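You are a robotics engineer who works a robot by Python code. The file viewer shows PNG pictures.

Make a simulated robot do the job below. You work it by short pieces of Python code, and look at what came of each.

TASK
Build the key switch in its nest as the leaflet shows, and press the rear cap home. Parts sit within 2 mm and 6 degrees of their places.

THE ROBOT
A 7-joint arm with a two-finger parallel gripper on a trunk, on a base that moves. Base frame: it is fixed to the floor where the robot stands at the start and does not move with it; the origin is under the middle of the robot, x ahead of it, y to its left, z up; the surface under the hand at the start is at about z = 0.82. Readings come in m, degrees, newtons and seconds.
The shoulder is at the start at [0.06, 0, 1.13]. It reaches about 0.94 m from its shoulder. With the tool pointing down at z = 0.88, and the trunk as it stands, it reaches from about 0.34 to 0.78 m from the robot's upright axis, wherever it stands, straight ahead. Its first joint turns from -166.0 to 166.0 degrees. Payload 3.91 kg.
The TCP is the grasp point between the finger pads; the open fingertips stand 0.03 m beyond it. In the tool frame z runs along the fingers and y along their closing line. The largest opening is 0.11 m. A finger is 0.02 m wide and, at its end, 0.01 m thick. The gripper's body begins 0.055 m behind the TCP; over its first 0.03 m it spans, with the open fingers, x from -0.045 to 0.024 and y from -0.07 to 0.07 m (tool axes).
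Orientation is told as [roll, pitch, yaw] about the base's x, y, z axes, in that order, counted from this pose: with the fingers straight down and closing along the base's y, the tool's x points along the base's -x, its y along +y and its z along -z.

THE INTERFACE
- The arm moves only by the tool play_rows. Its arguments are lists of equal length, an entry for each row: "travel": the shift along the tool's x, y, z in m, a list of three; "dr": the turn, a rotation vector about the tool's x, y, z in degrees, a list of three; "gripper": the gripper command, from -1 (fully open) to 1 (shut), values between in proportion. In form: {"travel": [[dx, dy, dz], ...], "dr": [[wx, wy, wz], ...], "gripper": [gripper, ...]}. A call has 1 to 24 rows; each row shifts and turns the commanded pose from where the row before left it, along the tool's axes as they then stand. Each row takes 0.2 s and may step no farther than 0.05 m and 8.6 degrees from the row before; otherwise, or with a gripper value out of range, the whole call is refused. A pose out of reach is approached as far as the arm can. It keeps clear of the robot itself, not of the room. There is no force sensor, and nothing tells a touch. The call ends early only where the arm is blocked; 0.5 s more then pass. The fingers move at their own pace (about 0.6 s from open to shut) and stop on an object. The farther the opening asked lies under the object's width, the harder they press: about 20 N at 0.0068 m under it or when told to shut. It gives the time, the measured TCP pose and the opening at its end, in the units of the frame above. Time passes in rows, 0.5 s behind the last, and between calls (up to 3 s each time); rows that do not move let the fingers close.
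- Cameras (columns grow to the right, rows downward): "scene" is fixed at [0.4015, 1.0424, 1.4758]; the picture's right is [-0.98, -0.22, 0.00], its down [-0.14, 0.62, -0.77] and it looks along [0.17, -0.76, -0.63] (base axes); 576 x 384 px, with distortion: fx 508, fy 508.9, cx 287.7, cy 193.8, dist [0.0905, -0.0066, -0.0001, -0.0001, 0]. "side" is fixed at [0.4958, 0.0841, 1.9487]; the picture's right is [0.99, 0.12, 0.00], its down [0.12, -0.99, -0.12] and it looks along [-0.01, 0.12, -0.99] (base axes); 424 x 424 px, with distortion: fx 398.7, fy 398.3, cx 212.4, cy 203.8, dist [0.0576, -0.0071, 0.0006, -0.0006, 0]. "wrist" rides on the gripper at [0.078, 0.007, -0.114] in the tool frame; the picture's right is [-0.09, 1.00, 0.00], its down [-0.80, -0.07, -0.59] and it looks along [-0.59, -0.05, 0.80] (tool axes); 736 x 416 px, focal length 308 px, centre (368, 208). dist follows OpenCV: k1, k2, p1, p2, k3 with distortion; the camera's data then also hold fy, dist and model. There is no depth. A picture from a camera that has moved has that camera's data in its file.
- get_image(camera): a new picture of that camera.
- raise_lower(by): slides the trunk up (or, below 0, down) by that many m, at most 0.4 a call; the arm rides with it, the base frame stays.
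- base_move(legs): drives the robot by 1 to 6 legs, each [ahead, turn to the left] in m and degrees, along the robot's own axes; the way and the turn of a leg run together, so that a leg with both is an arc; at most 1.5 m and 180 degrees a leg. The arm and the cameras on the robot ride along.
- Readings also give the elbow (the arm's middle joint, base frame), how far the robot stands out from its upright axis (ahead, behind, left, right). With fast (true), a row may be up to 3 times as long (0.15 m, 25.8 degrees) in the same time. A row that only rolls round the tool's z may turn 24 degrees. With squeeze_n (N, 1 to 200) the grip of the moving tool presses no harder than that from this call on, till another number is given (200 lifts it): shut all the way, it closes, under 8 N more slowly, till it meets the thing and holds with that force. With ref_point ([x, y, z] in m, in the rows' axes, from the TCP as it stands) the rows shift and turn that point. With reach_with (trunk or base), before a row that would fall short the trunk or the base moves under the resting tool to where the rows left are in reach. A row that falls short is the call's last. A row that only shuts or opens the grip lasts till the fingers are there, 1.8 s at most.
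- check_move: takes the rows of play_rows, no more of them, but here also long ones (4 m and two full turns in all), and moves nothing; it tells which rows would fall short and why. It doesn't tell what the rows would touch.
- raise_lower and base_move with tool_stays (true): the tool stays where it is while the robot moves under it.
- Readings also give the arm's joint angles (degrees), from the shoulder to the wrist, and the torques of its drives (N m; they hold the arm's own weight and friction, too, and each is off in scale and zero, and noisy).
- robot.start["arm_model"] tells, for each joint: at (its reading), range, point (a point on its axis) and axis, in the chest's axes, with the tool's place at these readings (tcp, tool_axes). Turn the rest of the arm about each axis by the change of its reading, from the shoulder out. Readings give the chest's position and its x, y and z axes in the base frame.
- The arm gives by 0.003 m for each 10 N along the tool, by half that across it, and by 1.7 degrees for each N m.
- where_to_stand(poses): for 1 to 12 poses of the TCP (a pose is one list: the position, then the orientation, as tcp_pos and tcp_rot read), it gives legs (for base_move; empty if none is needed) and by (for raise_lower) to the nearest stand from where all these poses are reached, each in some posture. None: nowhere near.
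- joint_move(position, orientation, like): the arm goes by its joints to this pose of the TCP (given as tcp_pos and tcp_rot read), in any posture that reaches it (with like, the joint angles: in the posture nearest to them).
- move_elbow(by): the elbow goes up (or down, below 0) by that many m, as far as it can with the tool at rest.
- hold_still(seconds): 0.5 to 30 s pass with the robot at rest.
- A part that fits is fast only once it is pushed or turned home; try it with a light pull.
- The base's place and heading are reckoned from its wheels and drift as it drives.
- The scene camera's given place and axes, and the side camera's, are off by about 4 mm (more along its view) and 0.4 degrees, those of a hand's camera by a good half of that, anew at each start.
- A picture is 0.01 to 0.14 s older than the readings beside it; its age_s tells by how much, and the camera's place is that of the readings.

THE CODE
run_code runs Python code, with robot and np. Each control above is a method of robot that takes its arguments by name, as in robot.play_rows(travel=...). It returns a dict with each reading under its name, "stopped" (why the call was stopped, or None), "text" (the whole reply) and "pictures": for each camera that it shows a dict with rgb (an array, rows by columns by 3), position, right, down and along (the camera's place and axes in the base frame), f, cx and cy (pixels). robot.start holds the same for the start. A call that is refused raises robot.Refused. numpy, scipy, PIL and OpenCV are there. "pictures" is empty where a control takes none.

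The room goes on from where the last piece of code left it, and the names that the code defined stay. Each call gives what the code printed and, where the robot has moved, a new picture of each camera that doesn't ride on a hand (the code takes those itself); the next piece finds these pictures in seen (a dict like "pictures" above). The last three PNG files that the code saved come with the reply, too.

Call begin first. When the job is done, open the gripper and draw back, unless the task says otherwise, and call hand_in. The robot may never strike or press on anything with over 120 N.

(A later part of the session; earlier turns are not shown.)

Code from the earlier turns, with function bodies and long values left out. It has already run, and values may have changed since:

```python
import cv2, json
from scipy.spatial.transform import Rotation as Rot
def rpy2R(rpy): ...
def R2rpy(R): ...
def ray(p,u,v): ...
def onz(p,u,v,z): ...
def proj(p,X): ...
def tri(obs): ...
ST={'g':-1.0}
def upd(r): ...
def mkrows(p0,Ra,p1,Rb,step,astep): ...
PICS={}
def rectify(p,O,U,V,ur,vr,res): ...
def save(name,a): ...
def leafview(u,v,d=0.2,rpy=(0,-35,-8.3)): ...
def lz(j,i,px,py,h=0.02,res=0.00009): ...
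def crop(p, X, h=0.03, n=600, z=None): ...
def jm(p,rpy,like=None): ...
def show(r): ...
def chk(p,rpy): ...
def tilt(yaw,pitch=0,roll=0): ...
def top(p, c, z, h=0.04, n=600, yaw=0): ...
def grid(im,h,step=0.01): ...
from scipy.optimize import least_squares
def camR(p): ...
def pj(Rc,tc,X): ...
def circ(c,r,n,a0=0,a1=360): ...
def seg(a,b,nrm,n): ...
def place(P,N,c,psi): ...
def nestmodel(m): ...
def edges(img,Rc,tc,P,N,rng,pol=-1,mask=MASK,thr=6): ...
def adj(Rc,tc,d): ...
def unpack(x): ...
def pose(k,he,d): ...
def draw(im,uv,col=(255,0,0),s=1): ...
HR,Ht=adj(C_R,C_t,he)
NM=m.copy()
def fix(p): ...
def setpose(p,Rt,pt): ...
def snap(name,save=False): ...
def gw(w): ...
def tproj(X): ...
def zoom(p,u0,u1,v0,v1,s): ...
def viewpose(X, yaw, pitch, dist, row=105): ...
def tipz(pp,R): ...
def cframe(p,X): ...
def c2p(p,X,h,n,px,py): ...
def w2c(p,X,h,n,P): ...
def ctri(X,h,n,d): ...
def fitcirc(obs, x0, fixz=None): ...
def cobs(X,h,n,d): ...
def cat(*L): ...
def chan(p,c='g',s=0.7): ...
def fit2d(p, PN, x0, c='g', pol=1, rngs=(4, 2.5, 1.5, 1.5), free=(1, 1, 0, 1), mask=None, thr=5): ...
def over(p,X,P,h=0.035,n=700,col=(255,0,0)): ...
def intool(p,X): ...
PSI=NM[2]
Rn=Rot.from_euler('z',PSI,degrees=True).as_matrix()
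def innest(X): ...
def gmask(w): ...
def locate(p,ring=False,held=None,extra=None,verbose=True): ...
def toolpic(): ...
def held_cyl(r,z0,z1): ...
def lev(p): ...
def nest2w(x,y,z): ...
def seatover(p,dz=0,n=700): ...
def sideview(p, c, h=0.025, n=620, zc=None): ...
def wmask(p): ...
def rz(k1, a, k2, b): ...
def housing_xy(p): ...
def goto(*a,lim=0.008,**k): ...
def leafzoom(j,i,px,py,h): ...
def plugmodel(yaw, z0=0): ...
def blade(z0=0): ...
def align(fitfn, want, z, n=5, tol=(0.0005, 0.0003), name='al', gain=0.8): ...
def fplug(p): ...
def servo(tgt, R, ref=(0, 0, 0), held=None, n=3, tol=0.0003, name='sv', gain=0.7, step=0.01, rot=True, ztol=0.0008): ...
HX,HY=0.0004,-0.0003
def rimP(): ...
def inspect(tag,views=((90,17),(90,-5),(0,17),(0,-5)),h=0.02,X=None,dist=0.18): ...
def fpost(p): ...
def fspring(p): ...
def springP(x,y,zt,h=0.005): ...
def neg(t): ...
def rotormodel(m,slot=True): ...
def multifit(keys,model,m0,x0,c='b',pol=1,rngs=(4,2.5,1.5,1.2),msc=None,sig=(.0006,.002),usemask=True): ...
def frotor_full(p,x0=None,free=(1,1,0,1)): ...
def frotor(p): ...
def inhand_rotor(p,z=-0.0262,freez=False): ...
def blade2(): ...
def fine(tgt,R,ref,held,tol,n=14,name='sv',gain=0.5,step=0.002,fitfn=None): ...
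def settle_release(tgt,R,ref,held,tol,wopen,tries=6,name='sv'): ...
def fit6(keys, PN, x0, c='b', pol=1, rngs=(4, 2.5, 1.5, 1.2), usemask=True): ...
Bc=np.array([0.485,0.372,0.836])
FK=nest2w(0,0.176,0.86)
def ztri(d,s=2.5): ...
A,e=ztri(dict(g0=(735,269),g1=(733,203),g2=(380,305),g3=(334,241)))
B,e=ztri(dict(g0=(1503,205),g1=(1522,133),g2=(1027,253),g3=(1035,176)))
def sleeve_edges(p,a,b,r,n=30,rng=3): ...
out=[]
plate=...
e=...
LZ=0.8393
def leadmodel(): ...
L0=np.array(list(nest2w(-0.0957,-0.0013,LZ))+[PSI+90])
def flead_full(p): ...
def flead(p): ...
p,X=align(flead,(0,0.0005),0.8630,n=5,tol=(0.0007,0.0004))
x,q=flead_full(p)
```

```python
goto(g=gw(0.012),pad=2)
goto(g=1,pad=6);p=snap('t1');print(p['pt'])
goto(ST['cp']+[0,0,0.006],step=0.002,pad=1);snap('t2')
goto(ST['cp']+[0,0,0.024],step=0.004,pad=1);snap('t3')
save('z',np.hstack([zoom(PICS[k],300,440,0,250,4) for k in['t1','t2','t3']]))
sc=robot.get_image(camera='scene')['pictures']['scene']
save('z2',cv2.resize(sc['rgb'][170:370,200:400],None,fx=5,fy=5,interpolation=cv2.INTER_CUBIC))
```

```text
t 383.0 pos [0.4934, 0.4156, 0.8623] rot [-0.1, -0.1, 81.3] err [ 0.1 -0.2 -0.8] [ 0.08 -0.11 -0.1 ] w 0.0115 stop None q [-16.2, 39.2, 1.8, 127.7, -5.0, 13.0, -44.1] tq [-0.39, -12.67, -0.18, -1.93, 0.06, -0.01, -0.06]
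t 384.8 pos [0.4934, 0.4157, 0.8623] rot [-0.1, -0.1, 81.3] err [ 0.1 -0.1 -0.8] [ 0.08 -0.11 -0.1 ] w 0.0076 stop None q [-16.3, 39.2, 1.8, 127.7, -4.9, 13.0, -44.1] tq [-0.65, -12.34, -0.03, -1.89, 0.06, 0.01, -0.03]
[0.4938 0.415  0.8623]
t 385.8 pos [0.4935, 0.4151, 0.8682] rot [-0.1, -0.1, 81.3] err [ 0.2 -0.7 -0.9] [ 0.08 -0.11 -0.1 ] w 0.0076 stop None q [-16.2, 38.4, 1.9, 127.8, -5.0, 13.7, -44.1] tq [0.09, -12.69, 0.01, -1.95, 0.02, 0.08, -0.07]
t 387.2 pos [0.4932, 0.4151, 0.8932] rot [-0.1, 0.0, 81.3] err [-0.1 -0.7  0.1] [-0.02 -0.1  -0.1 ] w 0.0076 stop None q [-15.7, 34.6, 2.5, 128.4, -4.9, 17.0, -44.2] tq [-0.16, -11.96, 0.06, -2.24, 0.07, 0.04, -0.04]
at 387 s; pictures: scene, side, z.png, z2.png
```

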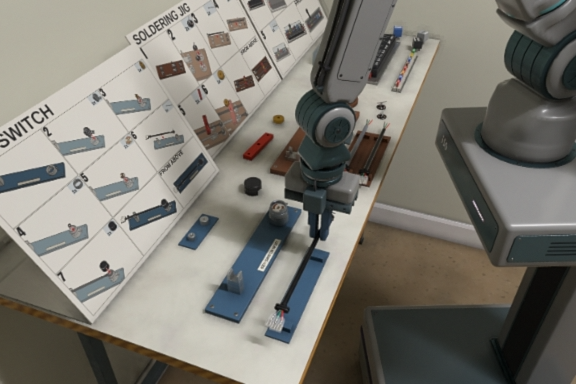

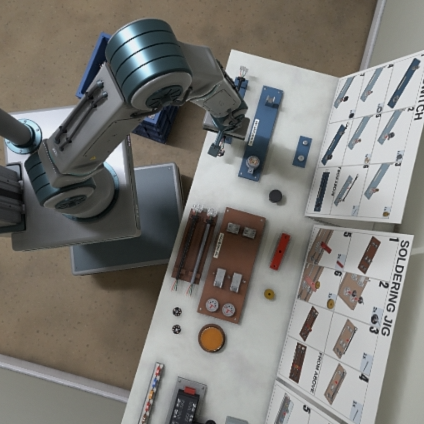

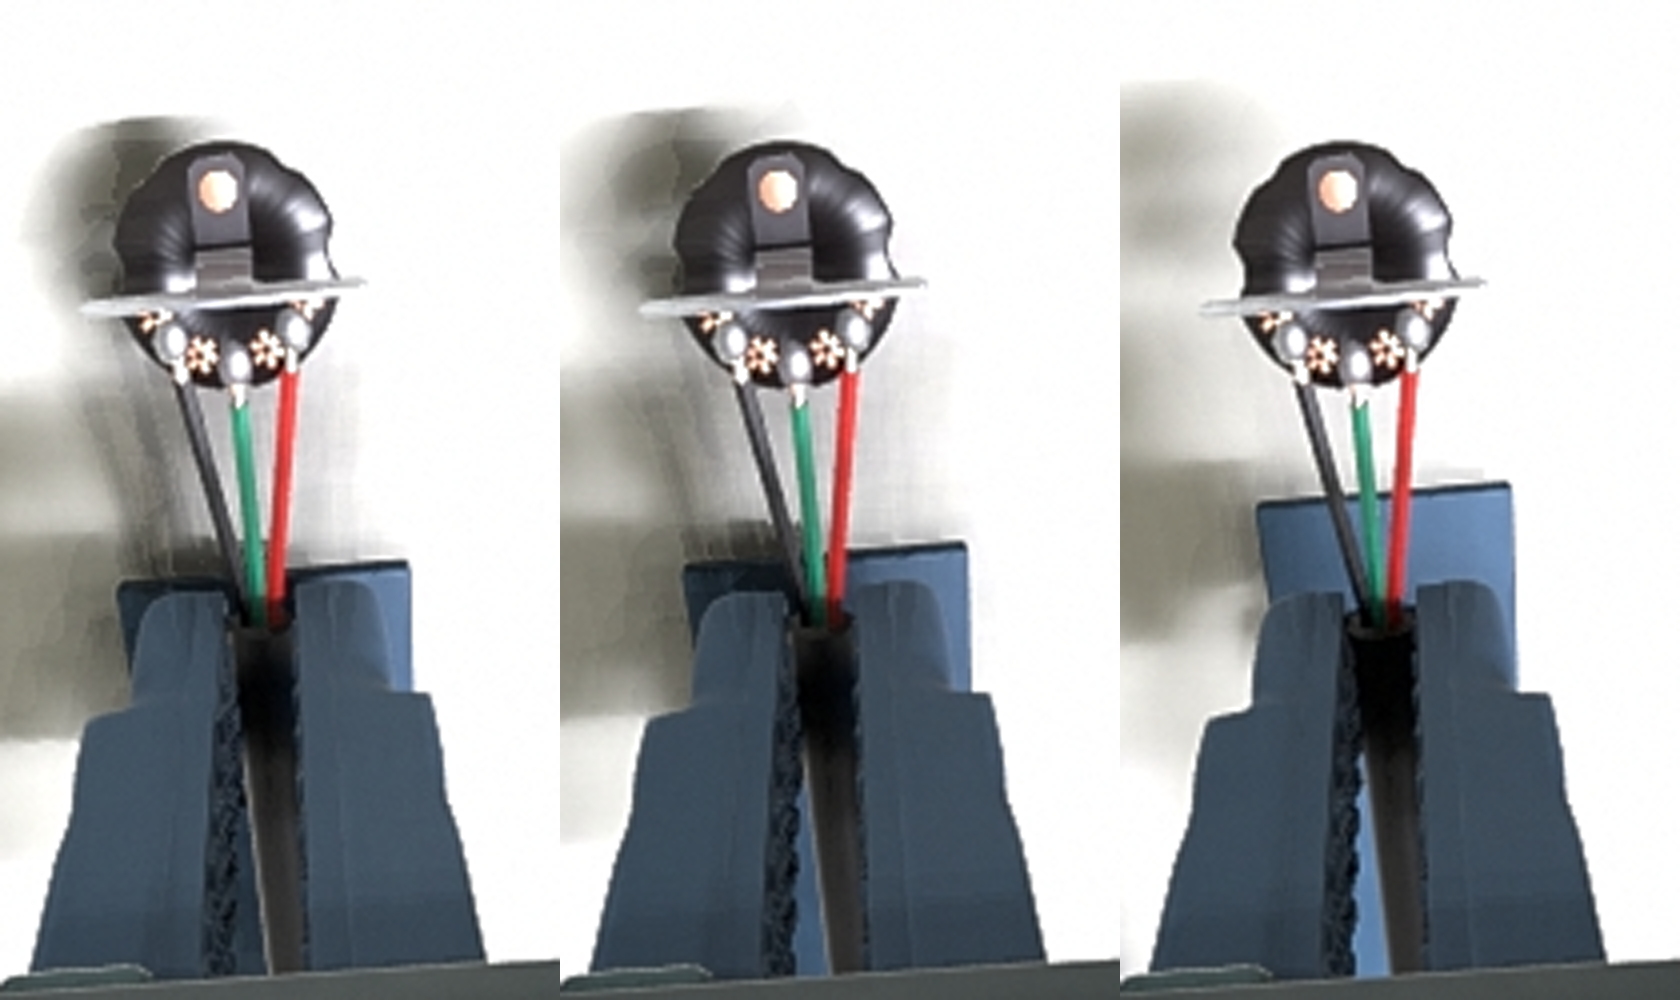

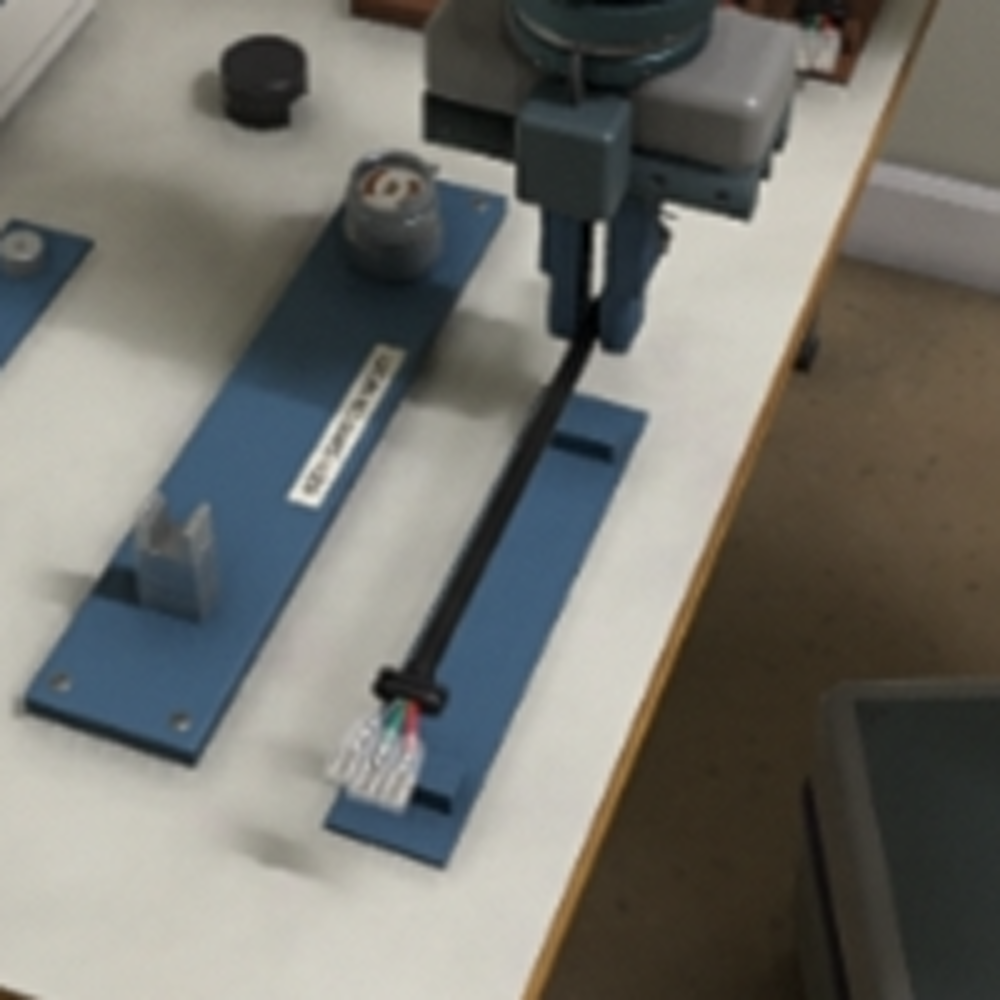

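```python
q=lev(PICS['t3']);PZt=-0.0265
img=chan(q,'b',0.6);P,N=circ([-0.0468,0.0005,PZt],.012,120)
ok,qq,n=edges(img,camR(q),q['position'],P,N,4,1,None,15)
E=np.array([onz(q,u,v,PZt) for u,v in qq[ok]])
def fc(x):
    d=np.linalg.norm(E[:,:2]-x[:2],axis=1)-x[2];return d*1e3
s=least_squares(fc,[-0.0468,0.0005,0.012],loss='cauchy',f_scale=0.1,x_scale=1e-3);print(s.x,np.round(s.fun,1));PLT=s.x
a=top(q,[-0.0468,0.0005],PZt,0.018,700);Pp=circ([PLT[0],PLT[1],0],PLT[2],80)[0]
draw(a,np.stack([350-(Pp[:,1]-0.0005)/0.036*700,350-(Pp[:,0]+0.0468)/0.036*700],1))
goto(nest2w(-0.0957,0.046,0.925),step=0.01,quiet=True)
goto(nest2w(0.0,0.046,0.925),R=tilt(PSI+90),step=0.012,pad=2);p=snap('t4')
save('z2',a)
save('z',draw(zoom(p,230,510,0,250,5),proj(p,np.vstack([rimP(),nestmodel(NM)[0]]))-[230,0],s=5))
```

```text
[-0.0474  0.0002  0.0121] [-0.5 -0.4 -0.2  0.1  0.   0.1  0.  -0.1 -0.3  2.1 -0.8 -1.2  0.2  0.1  0.   0.  -0.  -0.  -0.1 -0.  -0.   0.  -0.  -0.  -0.   0.1 -0.1 -0.4 -0.7
 -0.9 -1.3 -1.2 -1.1 -1.  -0.4 -0.2  0.1  0.   0.1  0.   0.   0.   0.1  0.   0.  -0.1 -0.3 -0.5 -0.4 -0.2 -0.   0.   0.   0.1 -0.   0.   0.1  0.1
  0.1  0.  -0.   0.1  0.   0.   0.   0.   0.  -0.1 -0.3 -0.5 -0.5 -0.3 -0.1 -0.  -0.  -0.  -0.1 -0.   0.  -0.  -0.1  0.  -0.4 -0.9 -1.2 -1.3 -1.3
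 -1.2 -1.1 -0.6 -0.4  0.2  0.1  0.   0.  -0.   0.   0.   0.   0.1  0.1  0.2  0.1  0.1  0.2  1.4 -0.2 -0.   0.1  0.  -0.  -0.  -0.1 -0.4 -0.5]
t 390.5 pos [0.5896, 0.4001, 0.924] rot [-0.1, -0.1, 81.3] err [ 1.3 -0.6 -1. ] [ 0.08 -0.11 -0.1 ] w 0.0076 stop None q [-7.2, 36.4, 3.2, 113.9, -3.8, 29.7, -53.5] tq [-0.25, -13.46, -0.23, -3.28, 0.02, -0.1, -0.05]
at 391 s; pictures: scene, side, z2.png, z.png
```

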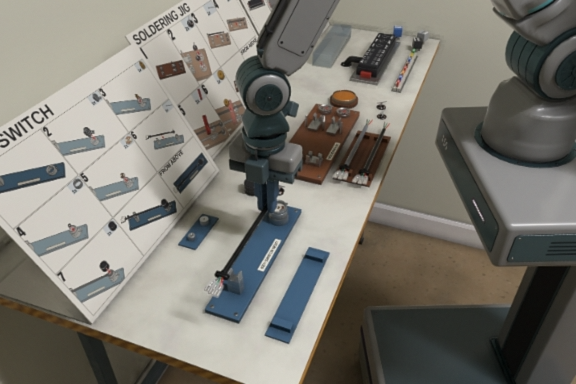

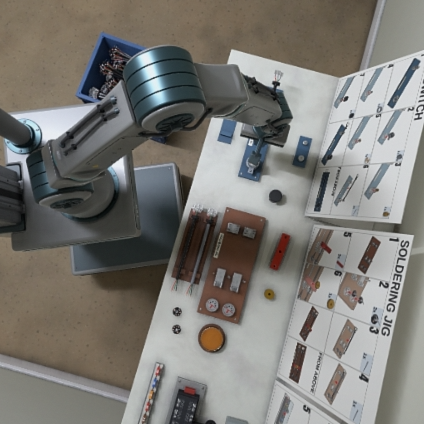

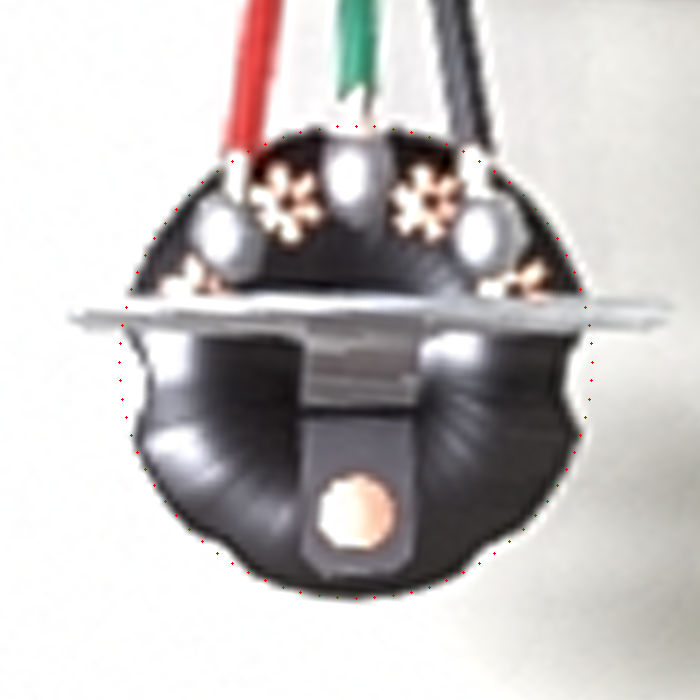

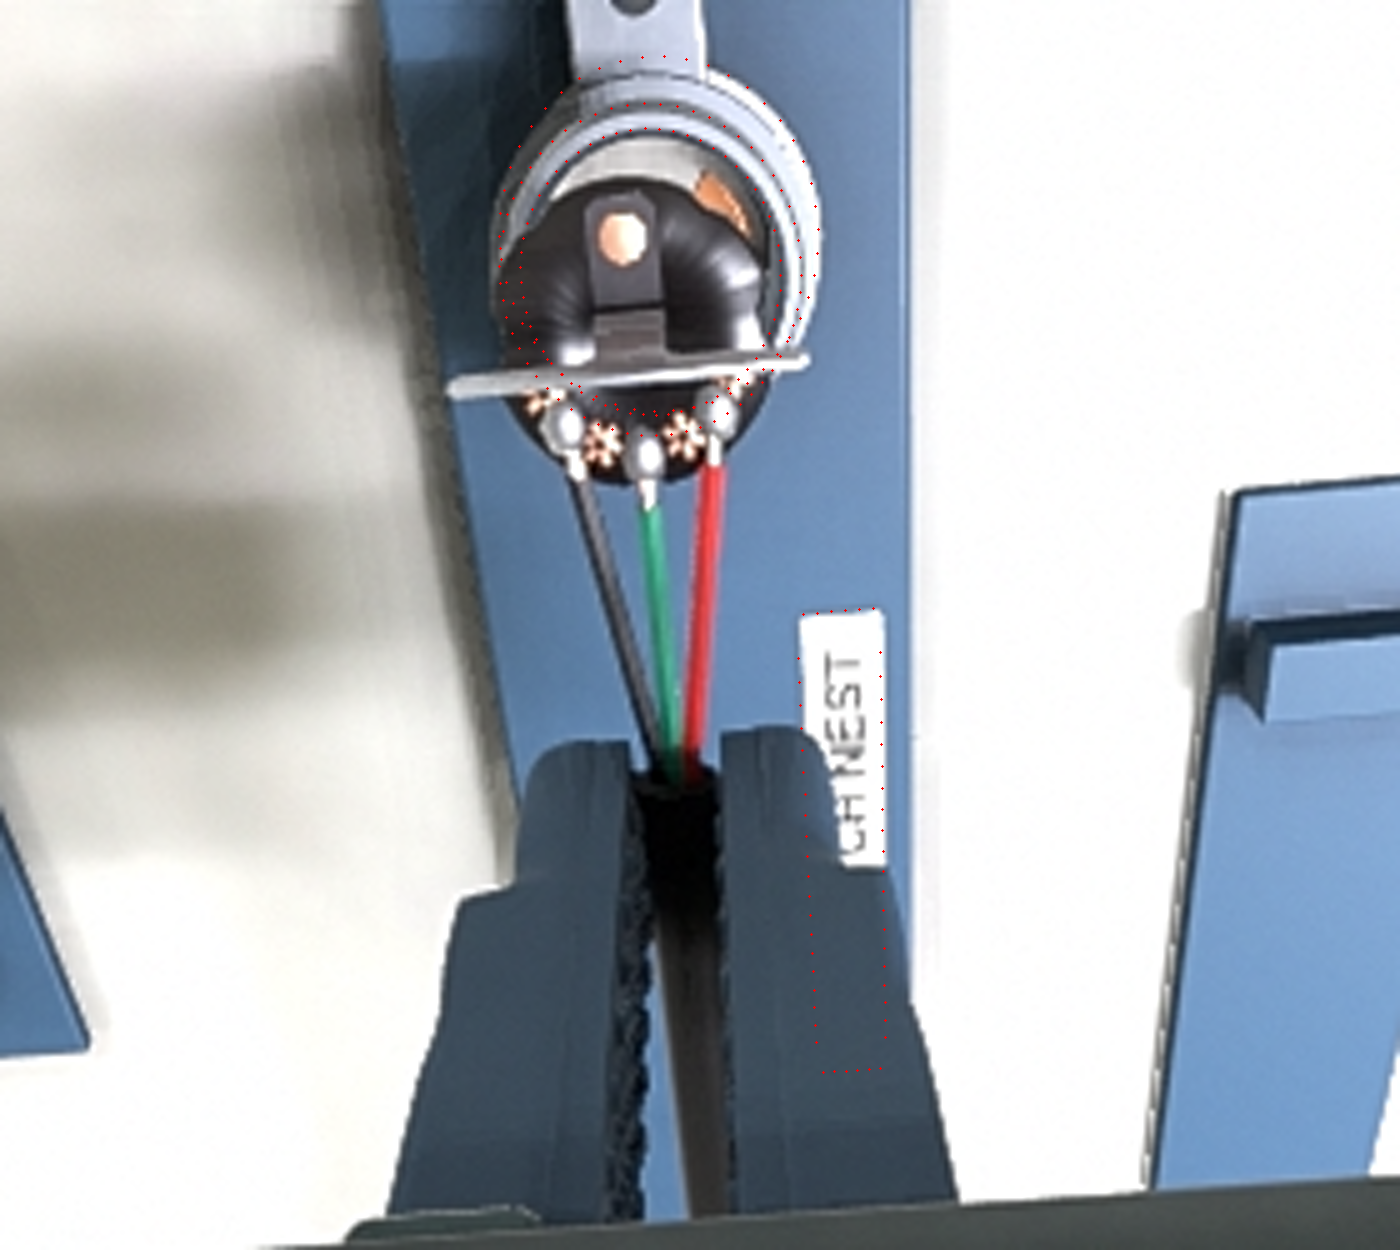

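```python
def locate2(p,held,verbose=False):
    img=chan(p,'r');P,N=nestmodel(NM)
    Pb,Nb=circ(nest2w(HX,HY,0.856),.0175,48)
    ur=proj(p,P[:48]).astype(np.float32);ub=proj(p,Pb).astype(np.float32)
    kr=np.array([cv2.pointPolygonTest(ub,(float(u),float(v)),True)<-1.5 for u,v in ur]);kb=np.array([cv2.pointPolygonTest(ur,(float(u),float(v)),True)<-0.3 for u,v in ub])
    nt=lambda X:np.array([not(abs(innest(x)[0])<0.009 and innest(x)[1]<0) for x in X])
    kr&=nt(P[:48]);kb&=nt(Pb)
    P=np.vstack([P[:48][kr],Pb[kb],P[48:]]);N=np.vstack([N[:48][kr],Nb[kb],N[48:]])
    M=gmask(p['w'])
    for H in held: cv2.fillConvexPoly(M,cv2.convexHull(tproj(H).round().astype(np.int32)),0)
    if 'pt0' not in p: p['pt0']=p['pt'].copy();p['Rt0']=p['Rt'].copy()
    def ps(d): return Rot.from_rotvec(d[3:]).as_matrix()@p['Rt0'],p['pt0']+d[:3]
    def cs(d):
        Rt,pt=ps(d);return Rt@HR,pt+Rt@Ht
    d0=np.array([.0005,.0002,0,0,-0.002,0]);d=d0.copy();sg=np.array([.0007]*3+[.0015]*3)
    for rng in(3.5,2,1.5,1.5):
        ok,q,n=edges(img,*cs(d),P,N,rng,-1,M)
        def f(z):
            e=((pj(*cs(d0+z*sg),P[ok])-q[ok])*n[ok]).sum(1)/0.3
            return np.concatenate([np.sign(e)*1.5*np.sqrt(np.log1p((e/1.5)**2)),z])
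        s=least_squares(f,(d-d0)/sg);d=d0+s.x*sg
    setpose(p,*ps(d));p['used']=P[ok]
    if verbose: print('locate2 n',ok.sum(),'med',np.median(np.abs(s.fun[:-6])).round(2),'d',(d[:3]*1e3).round(2),np.degrees(d[3:]).round(2))
    return p
refL=np.array([0.0474,0.0002,0.0265])
HL=[circ(refL,.0125,24)[0],np.array([[0.0474+a,b,0.0125+c] for a in(-.001,.001) for b in(-.0145,.0145) for c in(-.001,.002)]),np.array([[x,y,0.023] for x,y in[(.04,.009),(.04,-.009),(0,.005),(0,-.005)]])]
def leadstep(z,n=1,tol=0.0004,step=0.002,xy=(0.0002,-0.0002),name='tl',gain=0.6):
    R=tilt(PSI+90);tgt=nest2w(xy[0],xy[1],z)
    for i in range(n):
        goto(tgt+ST['off']-R@refL,R=R,step=step,pad=2,quiet=True)
        p=locate2(snap(name),HL)
        e=tgt-p['pt']-p['Rt']@refL;en=Rn.T@e
        fk=innest(p['pt']+p['Rt']@np.array([0.0474-0.182,0.0004,0.023]))
        print('z',z,'plate err mm',(en*1e3).round(2),'axis at fork',(fk*1e3).round(1),'off',(ST['off']*1e3).round(1),'read dz',round((ST['p']-ST['cp'])[2]*1e3,1),'tq',ST['r']['joint torques'][1::2],len(p['used']))
        if np.abs(en[:2]).max()<tol or i==n-1: break
        ST['off']=ST['off']+gain*e*[1,1,0.5]
    return p
ST['off']=np.array([-0.001,0.0003,0.0])
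p=leadstep(0.882,n=3,step=0.005)
p=leadstep(0.871,n=5,step=0.004)
save('z',draw(draw(zoom(p,270,470,0,150,7),proj(p,rimP())-[270,0],s=7),proj(p,p['used'])-[270,0],col=(0,255,0),s=7))
sc=robot.get_image(camera='scene')['pictures']['scene']
save('z2',cv2.resize(sc['rgb'][170:340,170:340],None,fx=6,fy=6,interpolation=cv2.INTER_CUBIC))
```

```text
z 0.882 plate err mm [-0.72  0.05  0.38] axis at fork [  1.3 181.8 885.1] off [-1.   0.3  0. ] read dz 0.0 tq [-14.09, -3.13, -0.06] 27
z 0.882 plate err mm [-0.62  0.13  0.39] axis at fork [  1.1 181.7 885.4] off [-1.4  0.4  0.1] read dz -0.1 tq [-13.69, -3.27, -0.01] 26
z 0.882 plate err mm [-0.33 -0.9   0.57] axis at fork [  0.7 182.7 885.2] off [-1.8  0.5  0.2] read dz -0.9 tq [-13.63, -3.21, -0.04] 29
z 0.871 plate err mm [-0.43  0.13 -0.57] axis at fork [  0.9 181.7 875.4] off [-1.8  0.5  0.2] read dz 0.4 tq [-14.17, -3.05, 0.0] 28
z 0.871 plate err mm [ 0.51  0.36 -0.53] axis at fork [ -0.3 181.4 875.1] off [-2.   0.6  0.1] read dz 0.4 tq [-13.95, -3.34, 0.04] 30
z 0.871 plate err mm [0.07 0.08 0.14] axis at fork [  0.2 181.7 874.6] off [-1.7  0.8 -0.1] read dz 0.1 tq [-14.0, -3.05, -0.1] 29
at 396 s; pictures: scene, side, z.png, z2.png
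```

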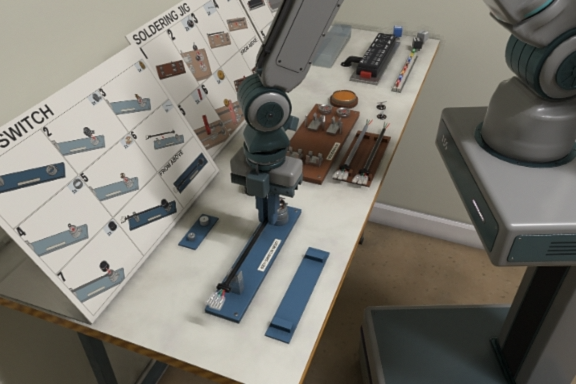

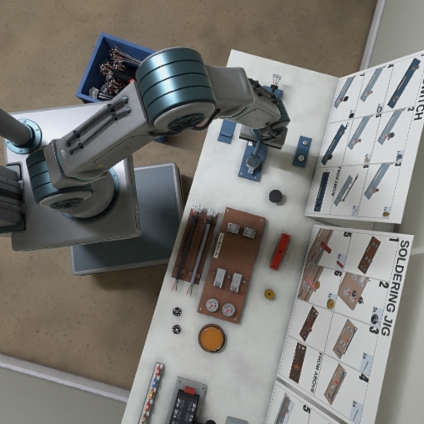

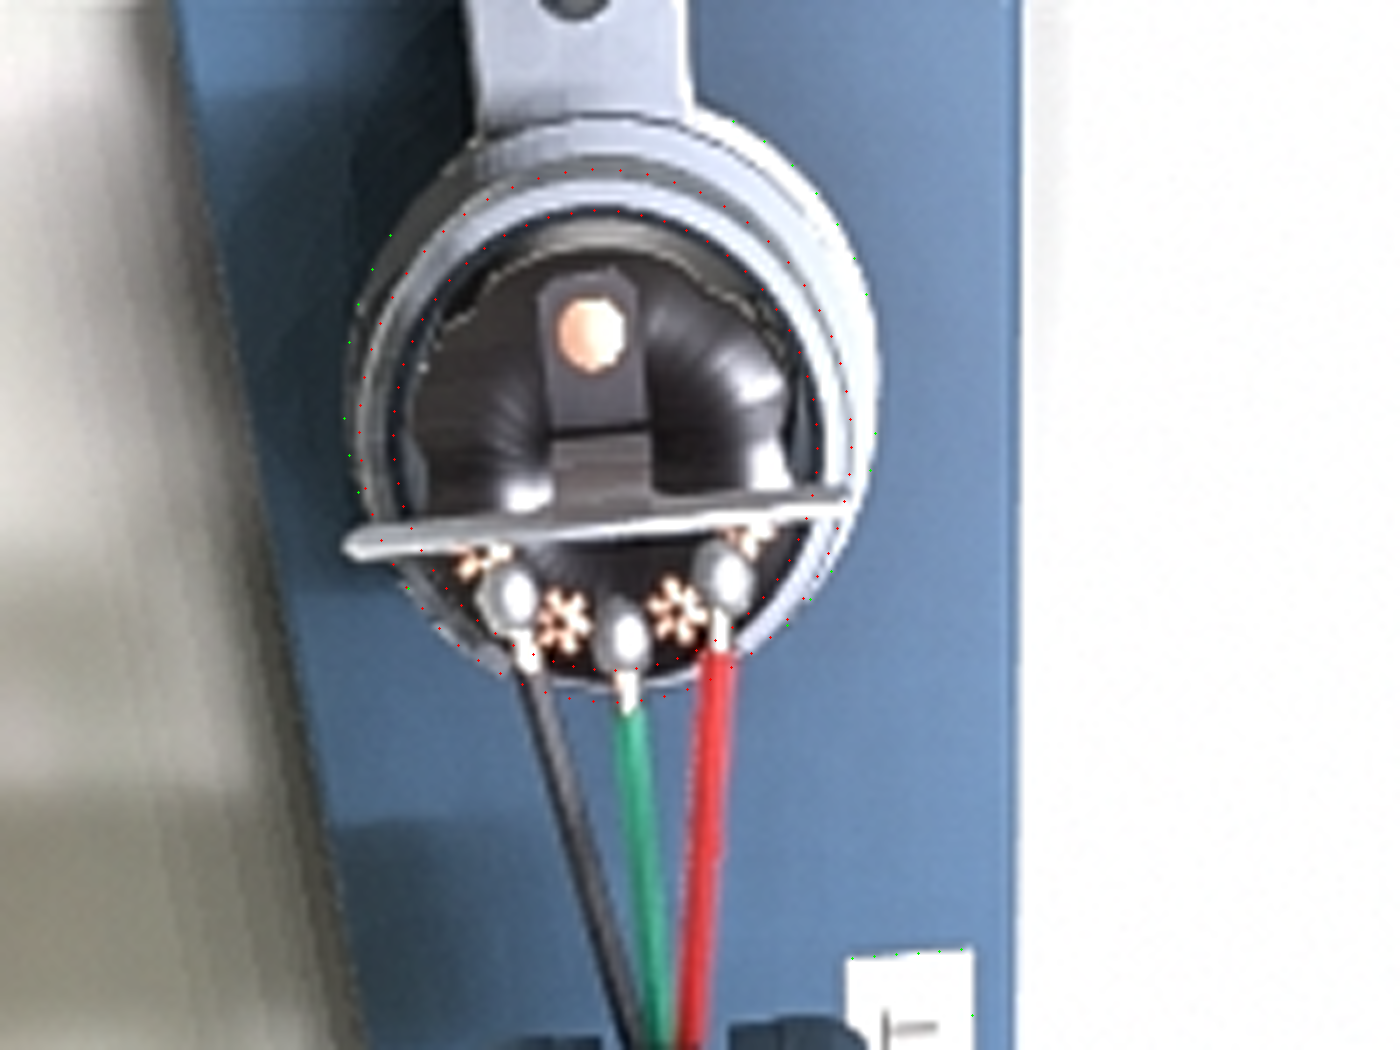

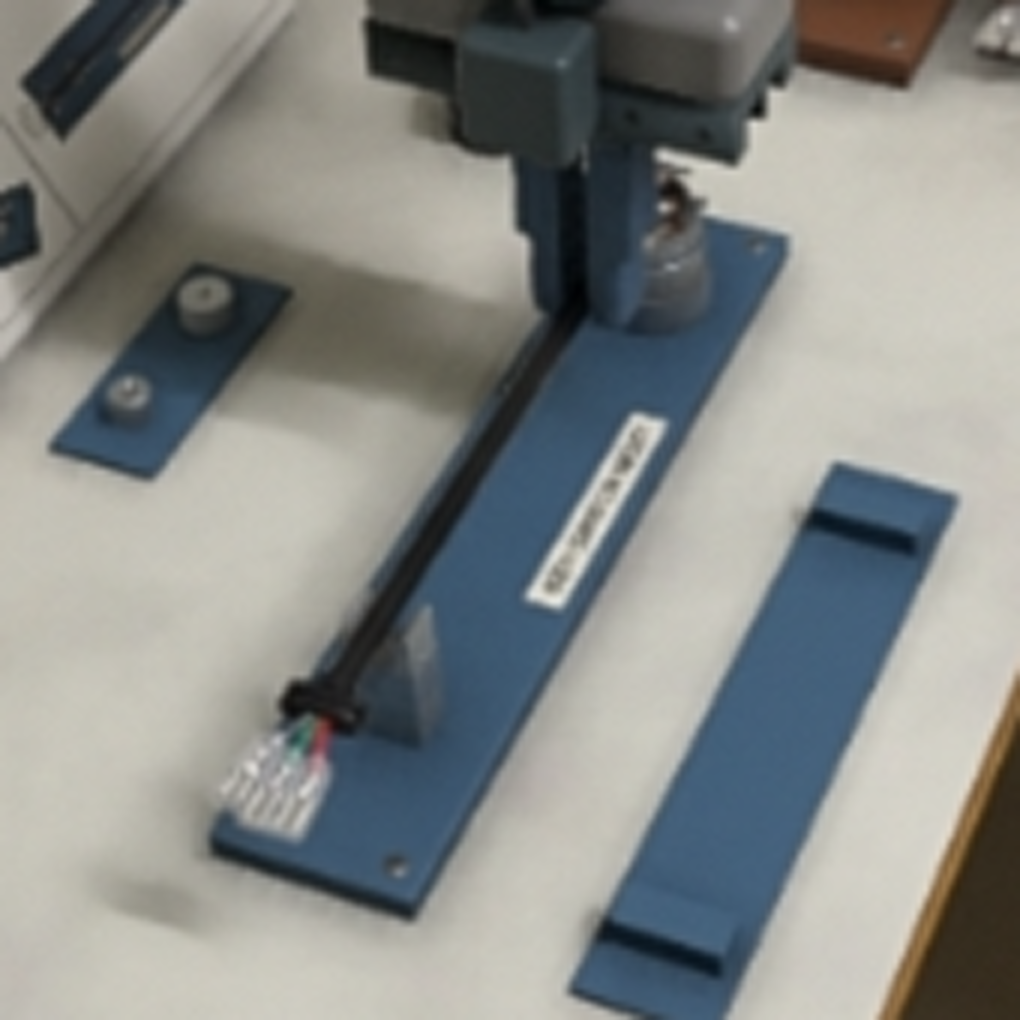

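```python
out=[]
for z in[0.867,0.864,0.862,0.8608]:
    p=leadstep(z,n=3 if z>0.863 else 1,tol=0.0005,step=0.0015)
    out.append(draw(zoom(p,300,415,0,130,4),proj(p,rimP())-[300,0],s=4))
save('z',np.hstack(out))
sc=robot.get_image(camera='scene')['pictures']['scene']
save('z2',cv2.resize(sc['rgb'][170:340,170:340],None,fx=6,fy=6,interpolation=cv2.INTER_CUBIC))
```

```text
z 0.867 plate err mm [-0.32  0.8   0.41] axis at fork [  0.6 181.  870.4] off [-1.7  0.8 -0.1] read dz 0.3 tq [-13.89, -2.92, -0.07] 31
z 0.867 plate err mm [ 0.   -0.32  0.47] axis at fork [  0.4 182.1 870.1] off [-1.8  1.3  0. ] read dz 1.1 tq [-13.87, -3.02, -0.03] 29
z 0.864 plate err mm [ 0.11 -0.37  0.22] axis at fork [  0.1 182.2 867.4] off [-1.8  1.3  0. ] read dz -0.4 tq [-14.35, -3.02, -0.02] 31
z 0.862 plate err mm [-0.04 -0.63  0.92] axis at fork [  0.4 182.4 865. ] off [-1.8  1.3  0. ] read dz -0.6 tq [-14.0, -2.95, 0.07] 30
z 0.8608 plate err mm [-0.11 -0.72  0.06] axis at fork [  0.4 182.5 865. ] off [-1.8  1.3  0. ] read dz 0.3 tq [-13.45, -2.69, 0.02] 29
at 400 s; pictures: scene, side, z.png, z2.png
```

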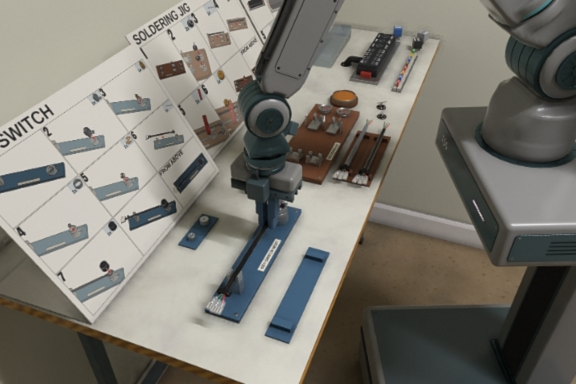

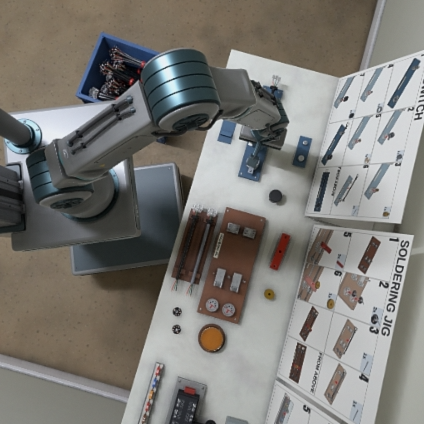

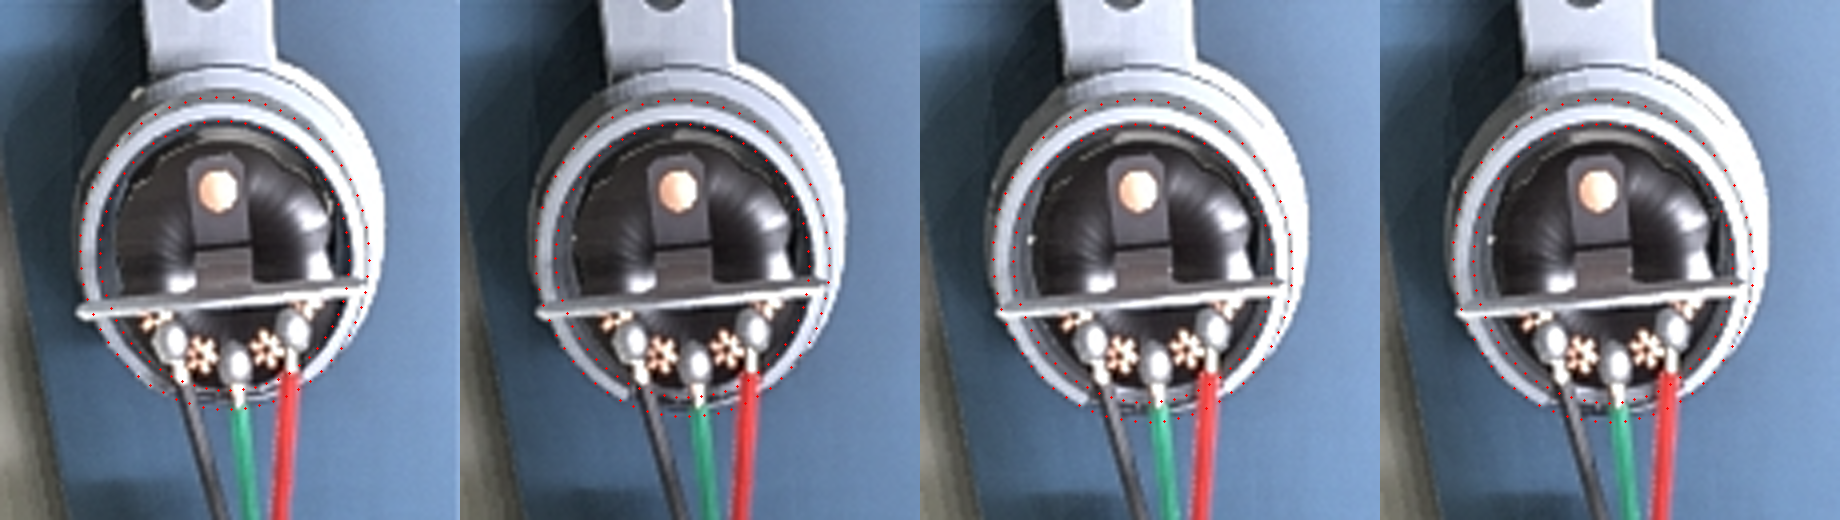

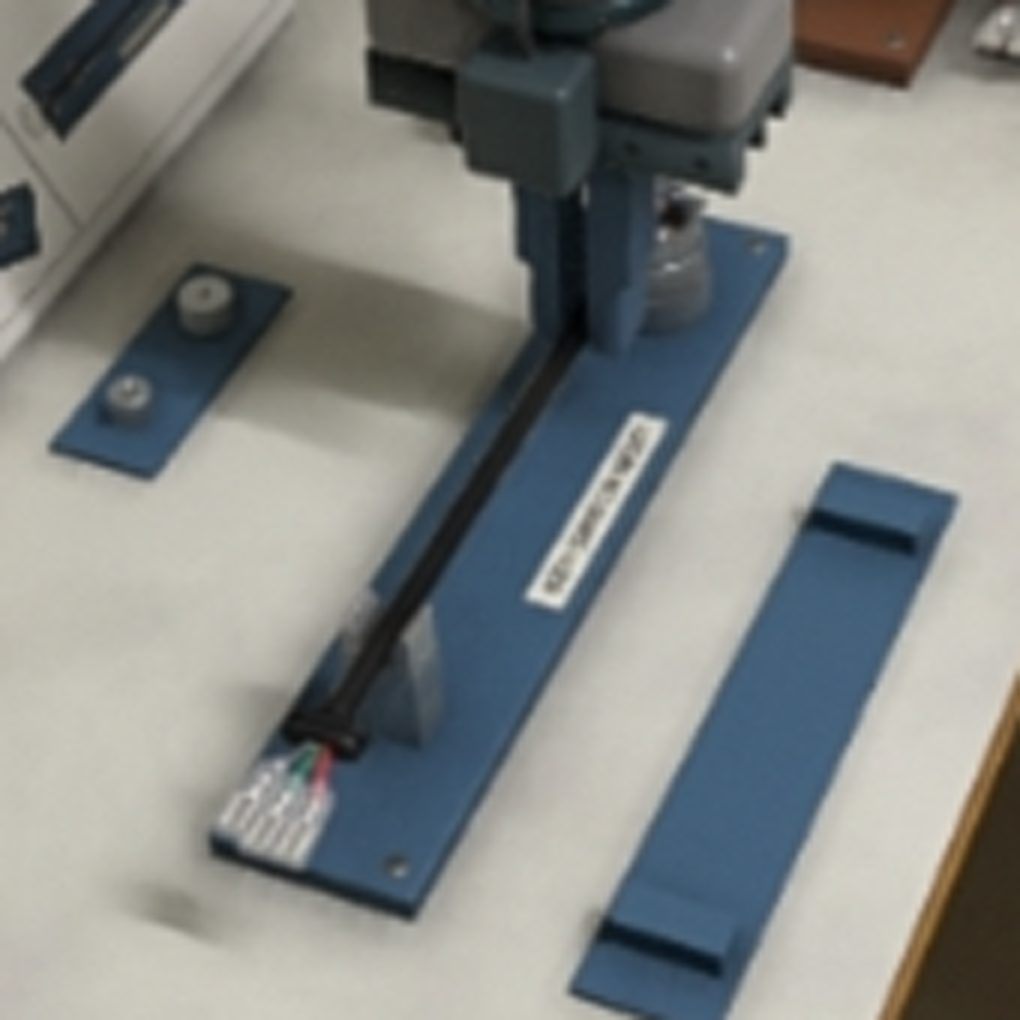

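```python
ST['off']=ST['off']+Rn@np.array([0,-0.0005,0])
p=leadstep(0.862,n=4,tol=0.00035,step=0.0015)
p=leadstep(0.8608,n=1,step=0.0015)
goto(g=gw(0.02),pad=3);p=locate2(snap('t5'),HL)
a=draw(zoom(p,300,415,0,130,6),proj(p,rimP())-[300,0],s=6)
goto(ST['cp']+[0,0,0.035],step=0.008,quiet=True);p=locate2(snap('t6'),[])
b=zoom(p,300,415,0,130,6)
save('z2',np.hstack([a,b]))
goto(g=gw(0.07),quiet=True,pad=1)
X=nest2w(0,0,0.865)
save('z',inspect('o',views=((90,15),(90,-20),(0,15),(0,-20)),h=0.028,X=X,dist=0.195))
```

```text
z 0.862 plate err mm [-0.07 -0.7   1.04] axis at fork [  0.5 182.5 865.2] off [-1.9  0.8  0. ] read dz -0.9 tq [-13.57, -3.07, 0.02] 30
z 0.862 plate err mm [0.39 0.53 0.  ] axis at fork [ -0.1 181.3 865.6] off [-2.   0.4  0.3] read dz 0.4 tq [-13.66, -3.25, 0.04] 28
z 0.862 plate err mm [ 0.4   0.55 -0.  ] axis at fork [ -0.1 181.2 865.6] off [-1.7  0.7  0.3] read dz 0.4 tq [-13.96, -3.02, -0.04] 28
z 0.862 plate err mm [0.38 0.54 0.02] axis at fork [ -0.  181.3 865.8] off [-1.4  1.   0.3] read dz 0.4 tq [-14.04, -3.11, -0.03] 28
z 0.8608 plate err mm [ 0.3   0.45 -0.26] axis at fork [ -0.1 181.3 865.1] off [-1.4  1.   0.3] read dz 0.2 tq [-13.52, -2.73, 0.05] 31
t 404.7 pos [0.5863, 0.4009, 0.8871] rot [-0.1, -0.1, 81.3] err [-1.1 -1.9 -0.5] [ 0.08 -0.11 -0.1 ] w 0.0194 stop None q [-7.7, 41.0, 2.8, 113.7, -4.3, 25.2, -52.7] tq [-0.49, -14.14, 0.07, -2.94, 0.05, 0.0, -0.06]
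WARN q6 [-32.0, 30.8, -25.0, 131.8, 19.0, 3.3, 16.6]
t 415.1 pos [0.5719, 0.3527, 0.9382] rot [0.0, -20.1, -8.6] err [-0.3 -1.3 -0.2] [-0.01 -0.1  -0.  ] w 0.0699 stop None q [-32.0, 30.8, -25.0, 131.8, 19.0, 3.3, 16.6] tq [-0.88, -10.56, -2.45, -2.85, 0.04, -0.32, -0.05]
at 415 s; pictures: scene, side, z2.png, z.png
```

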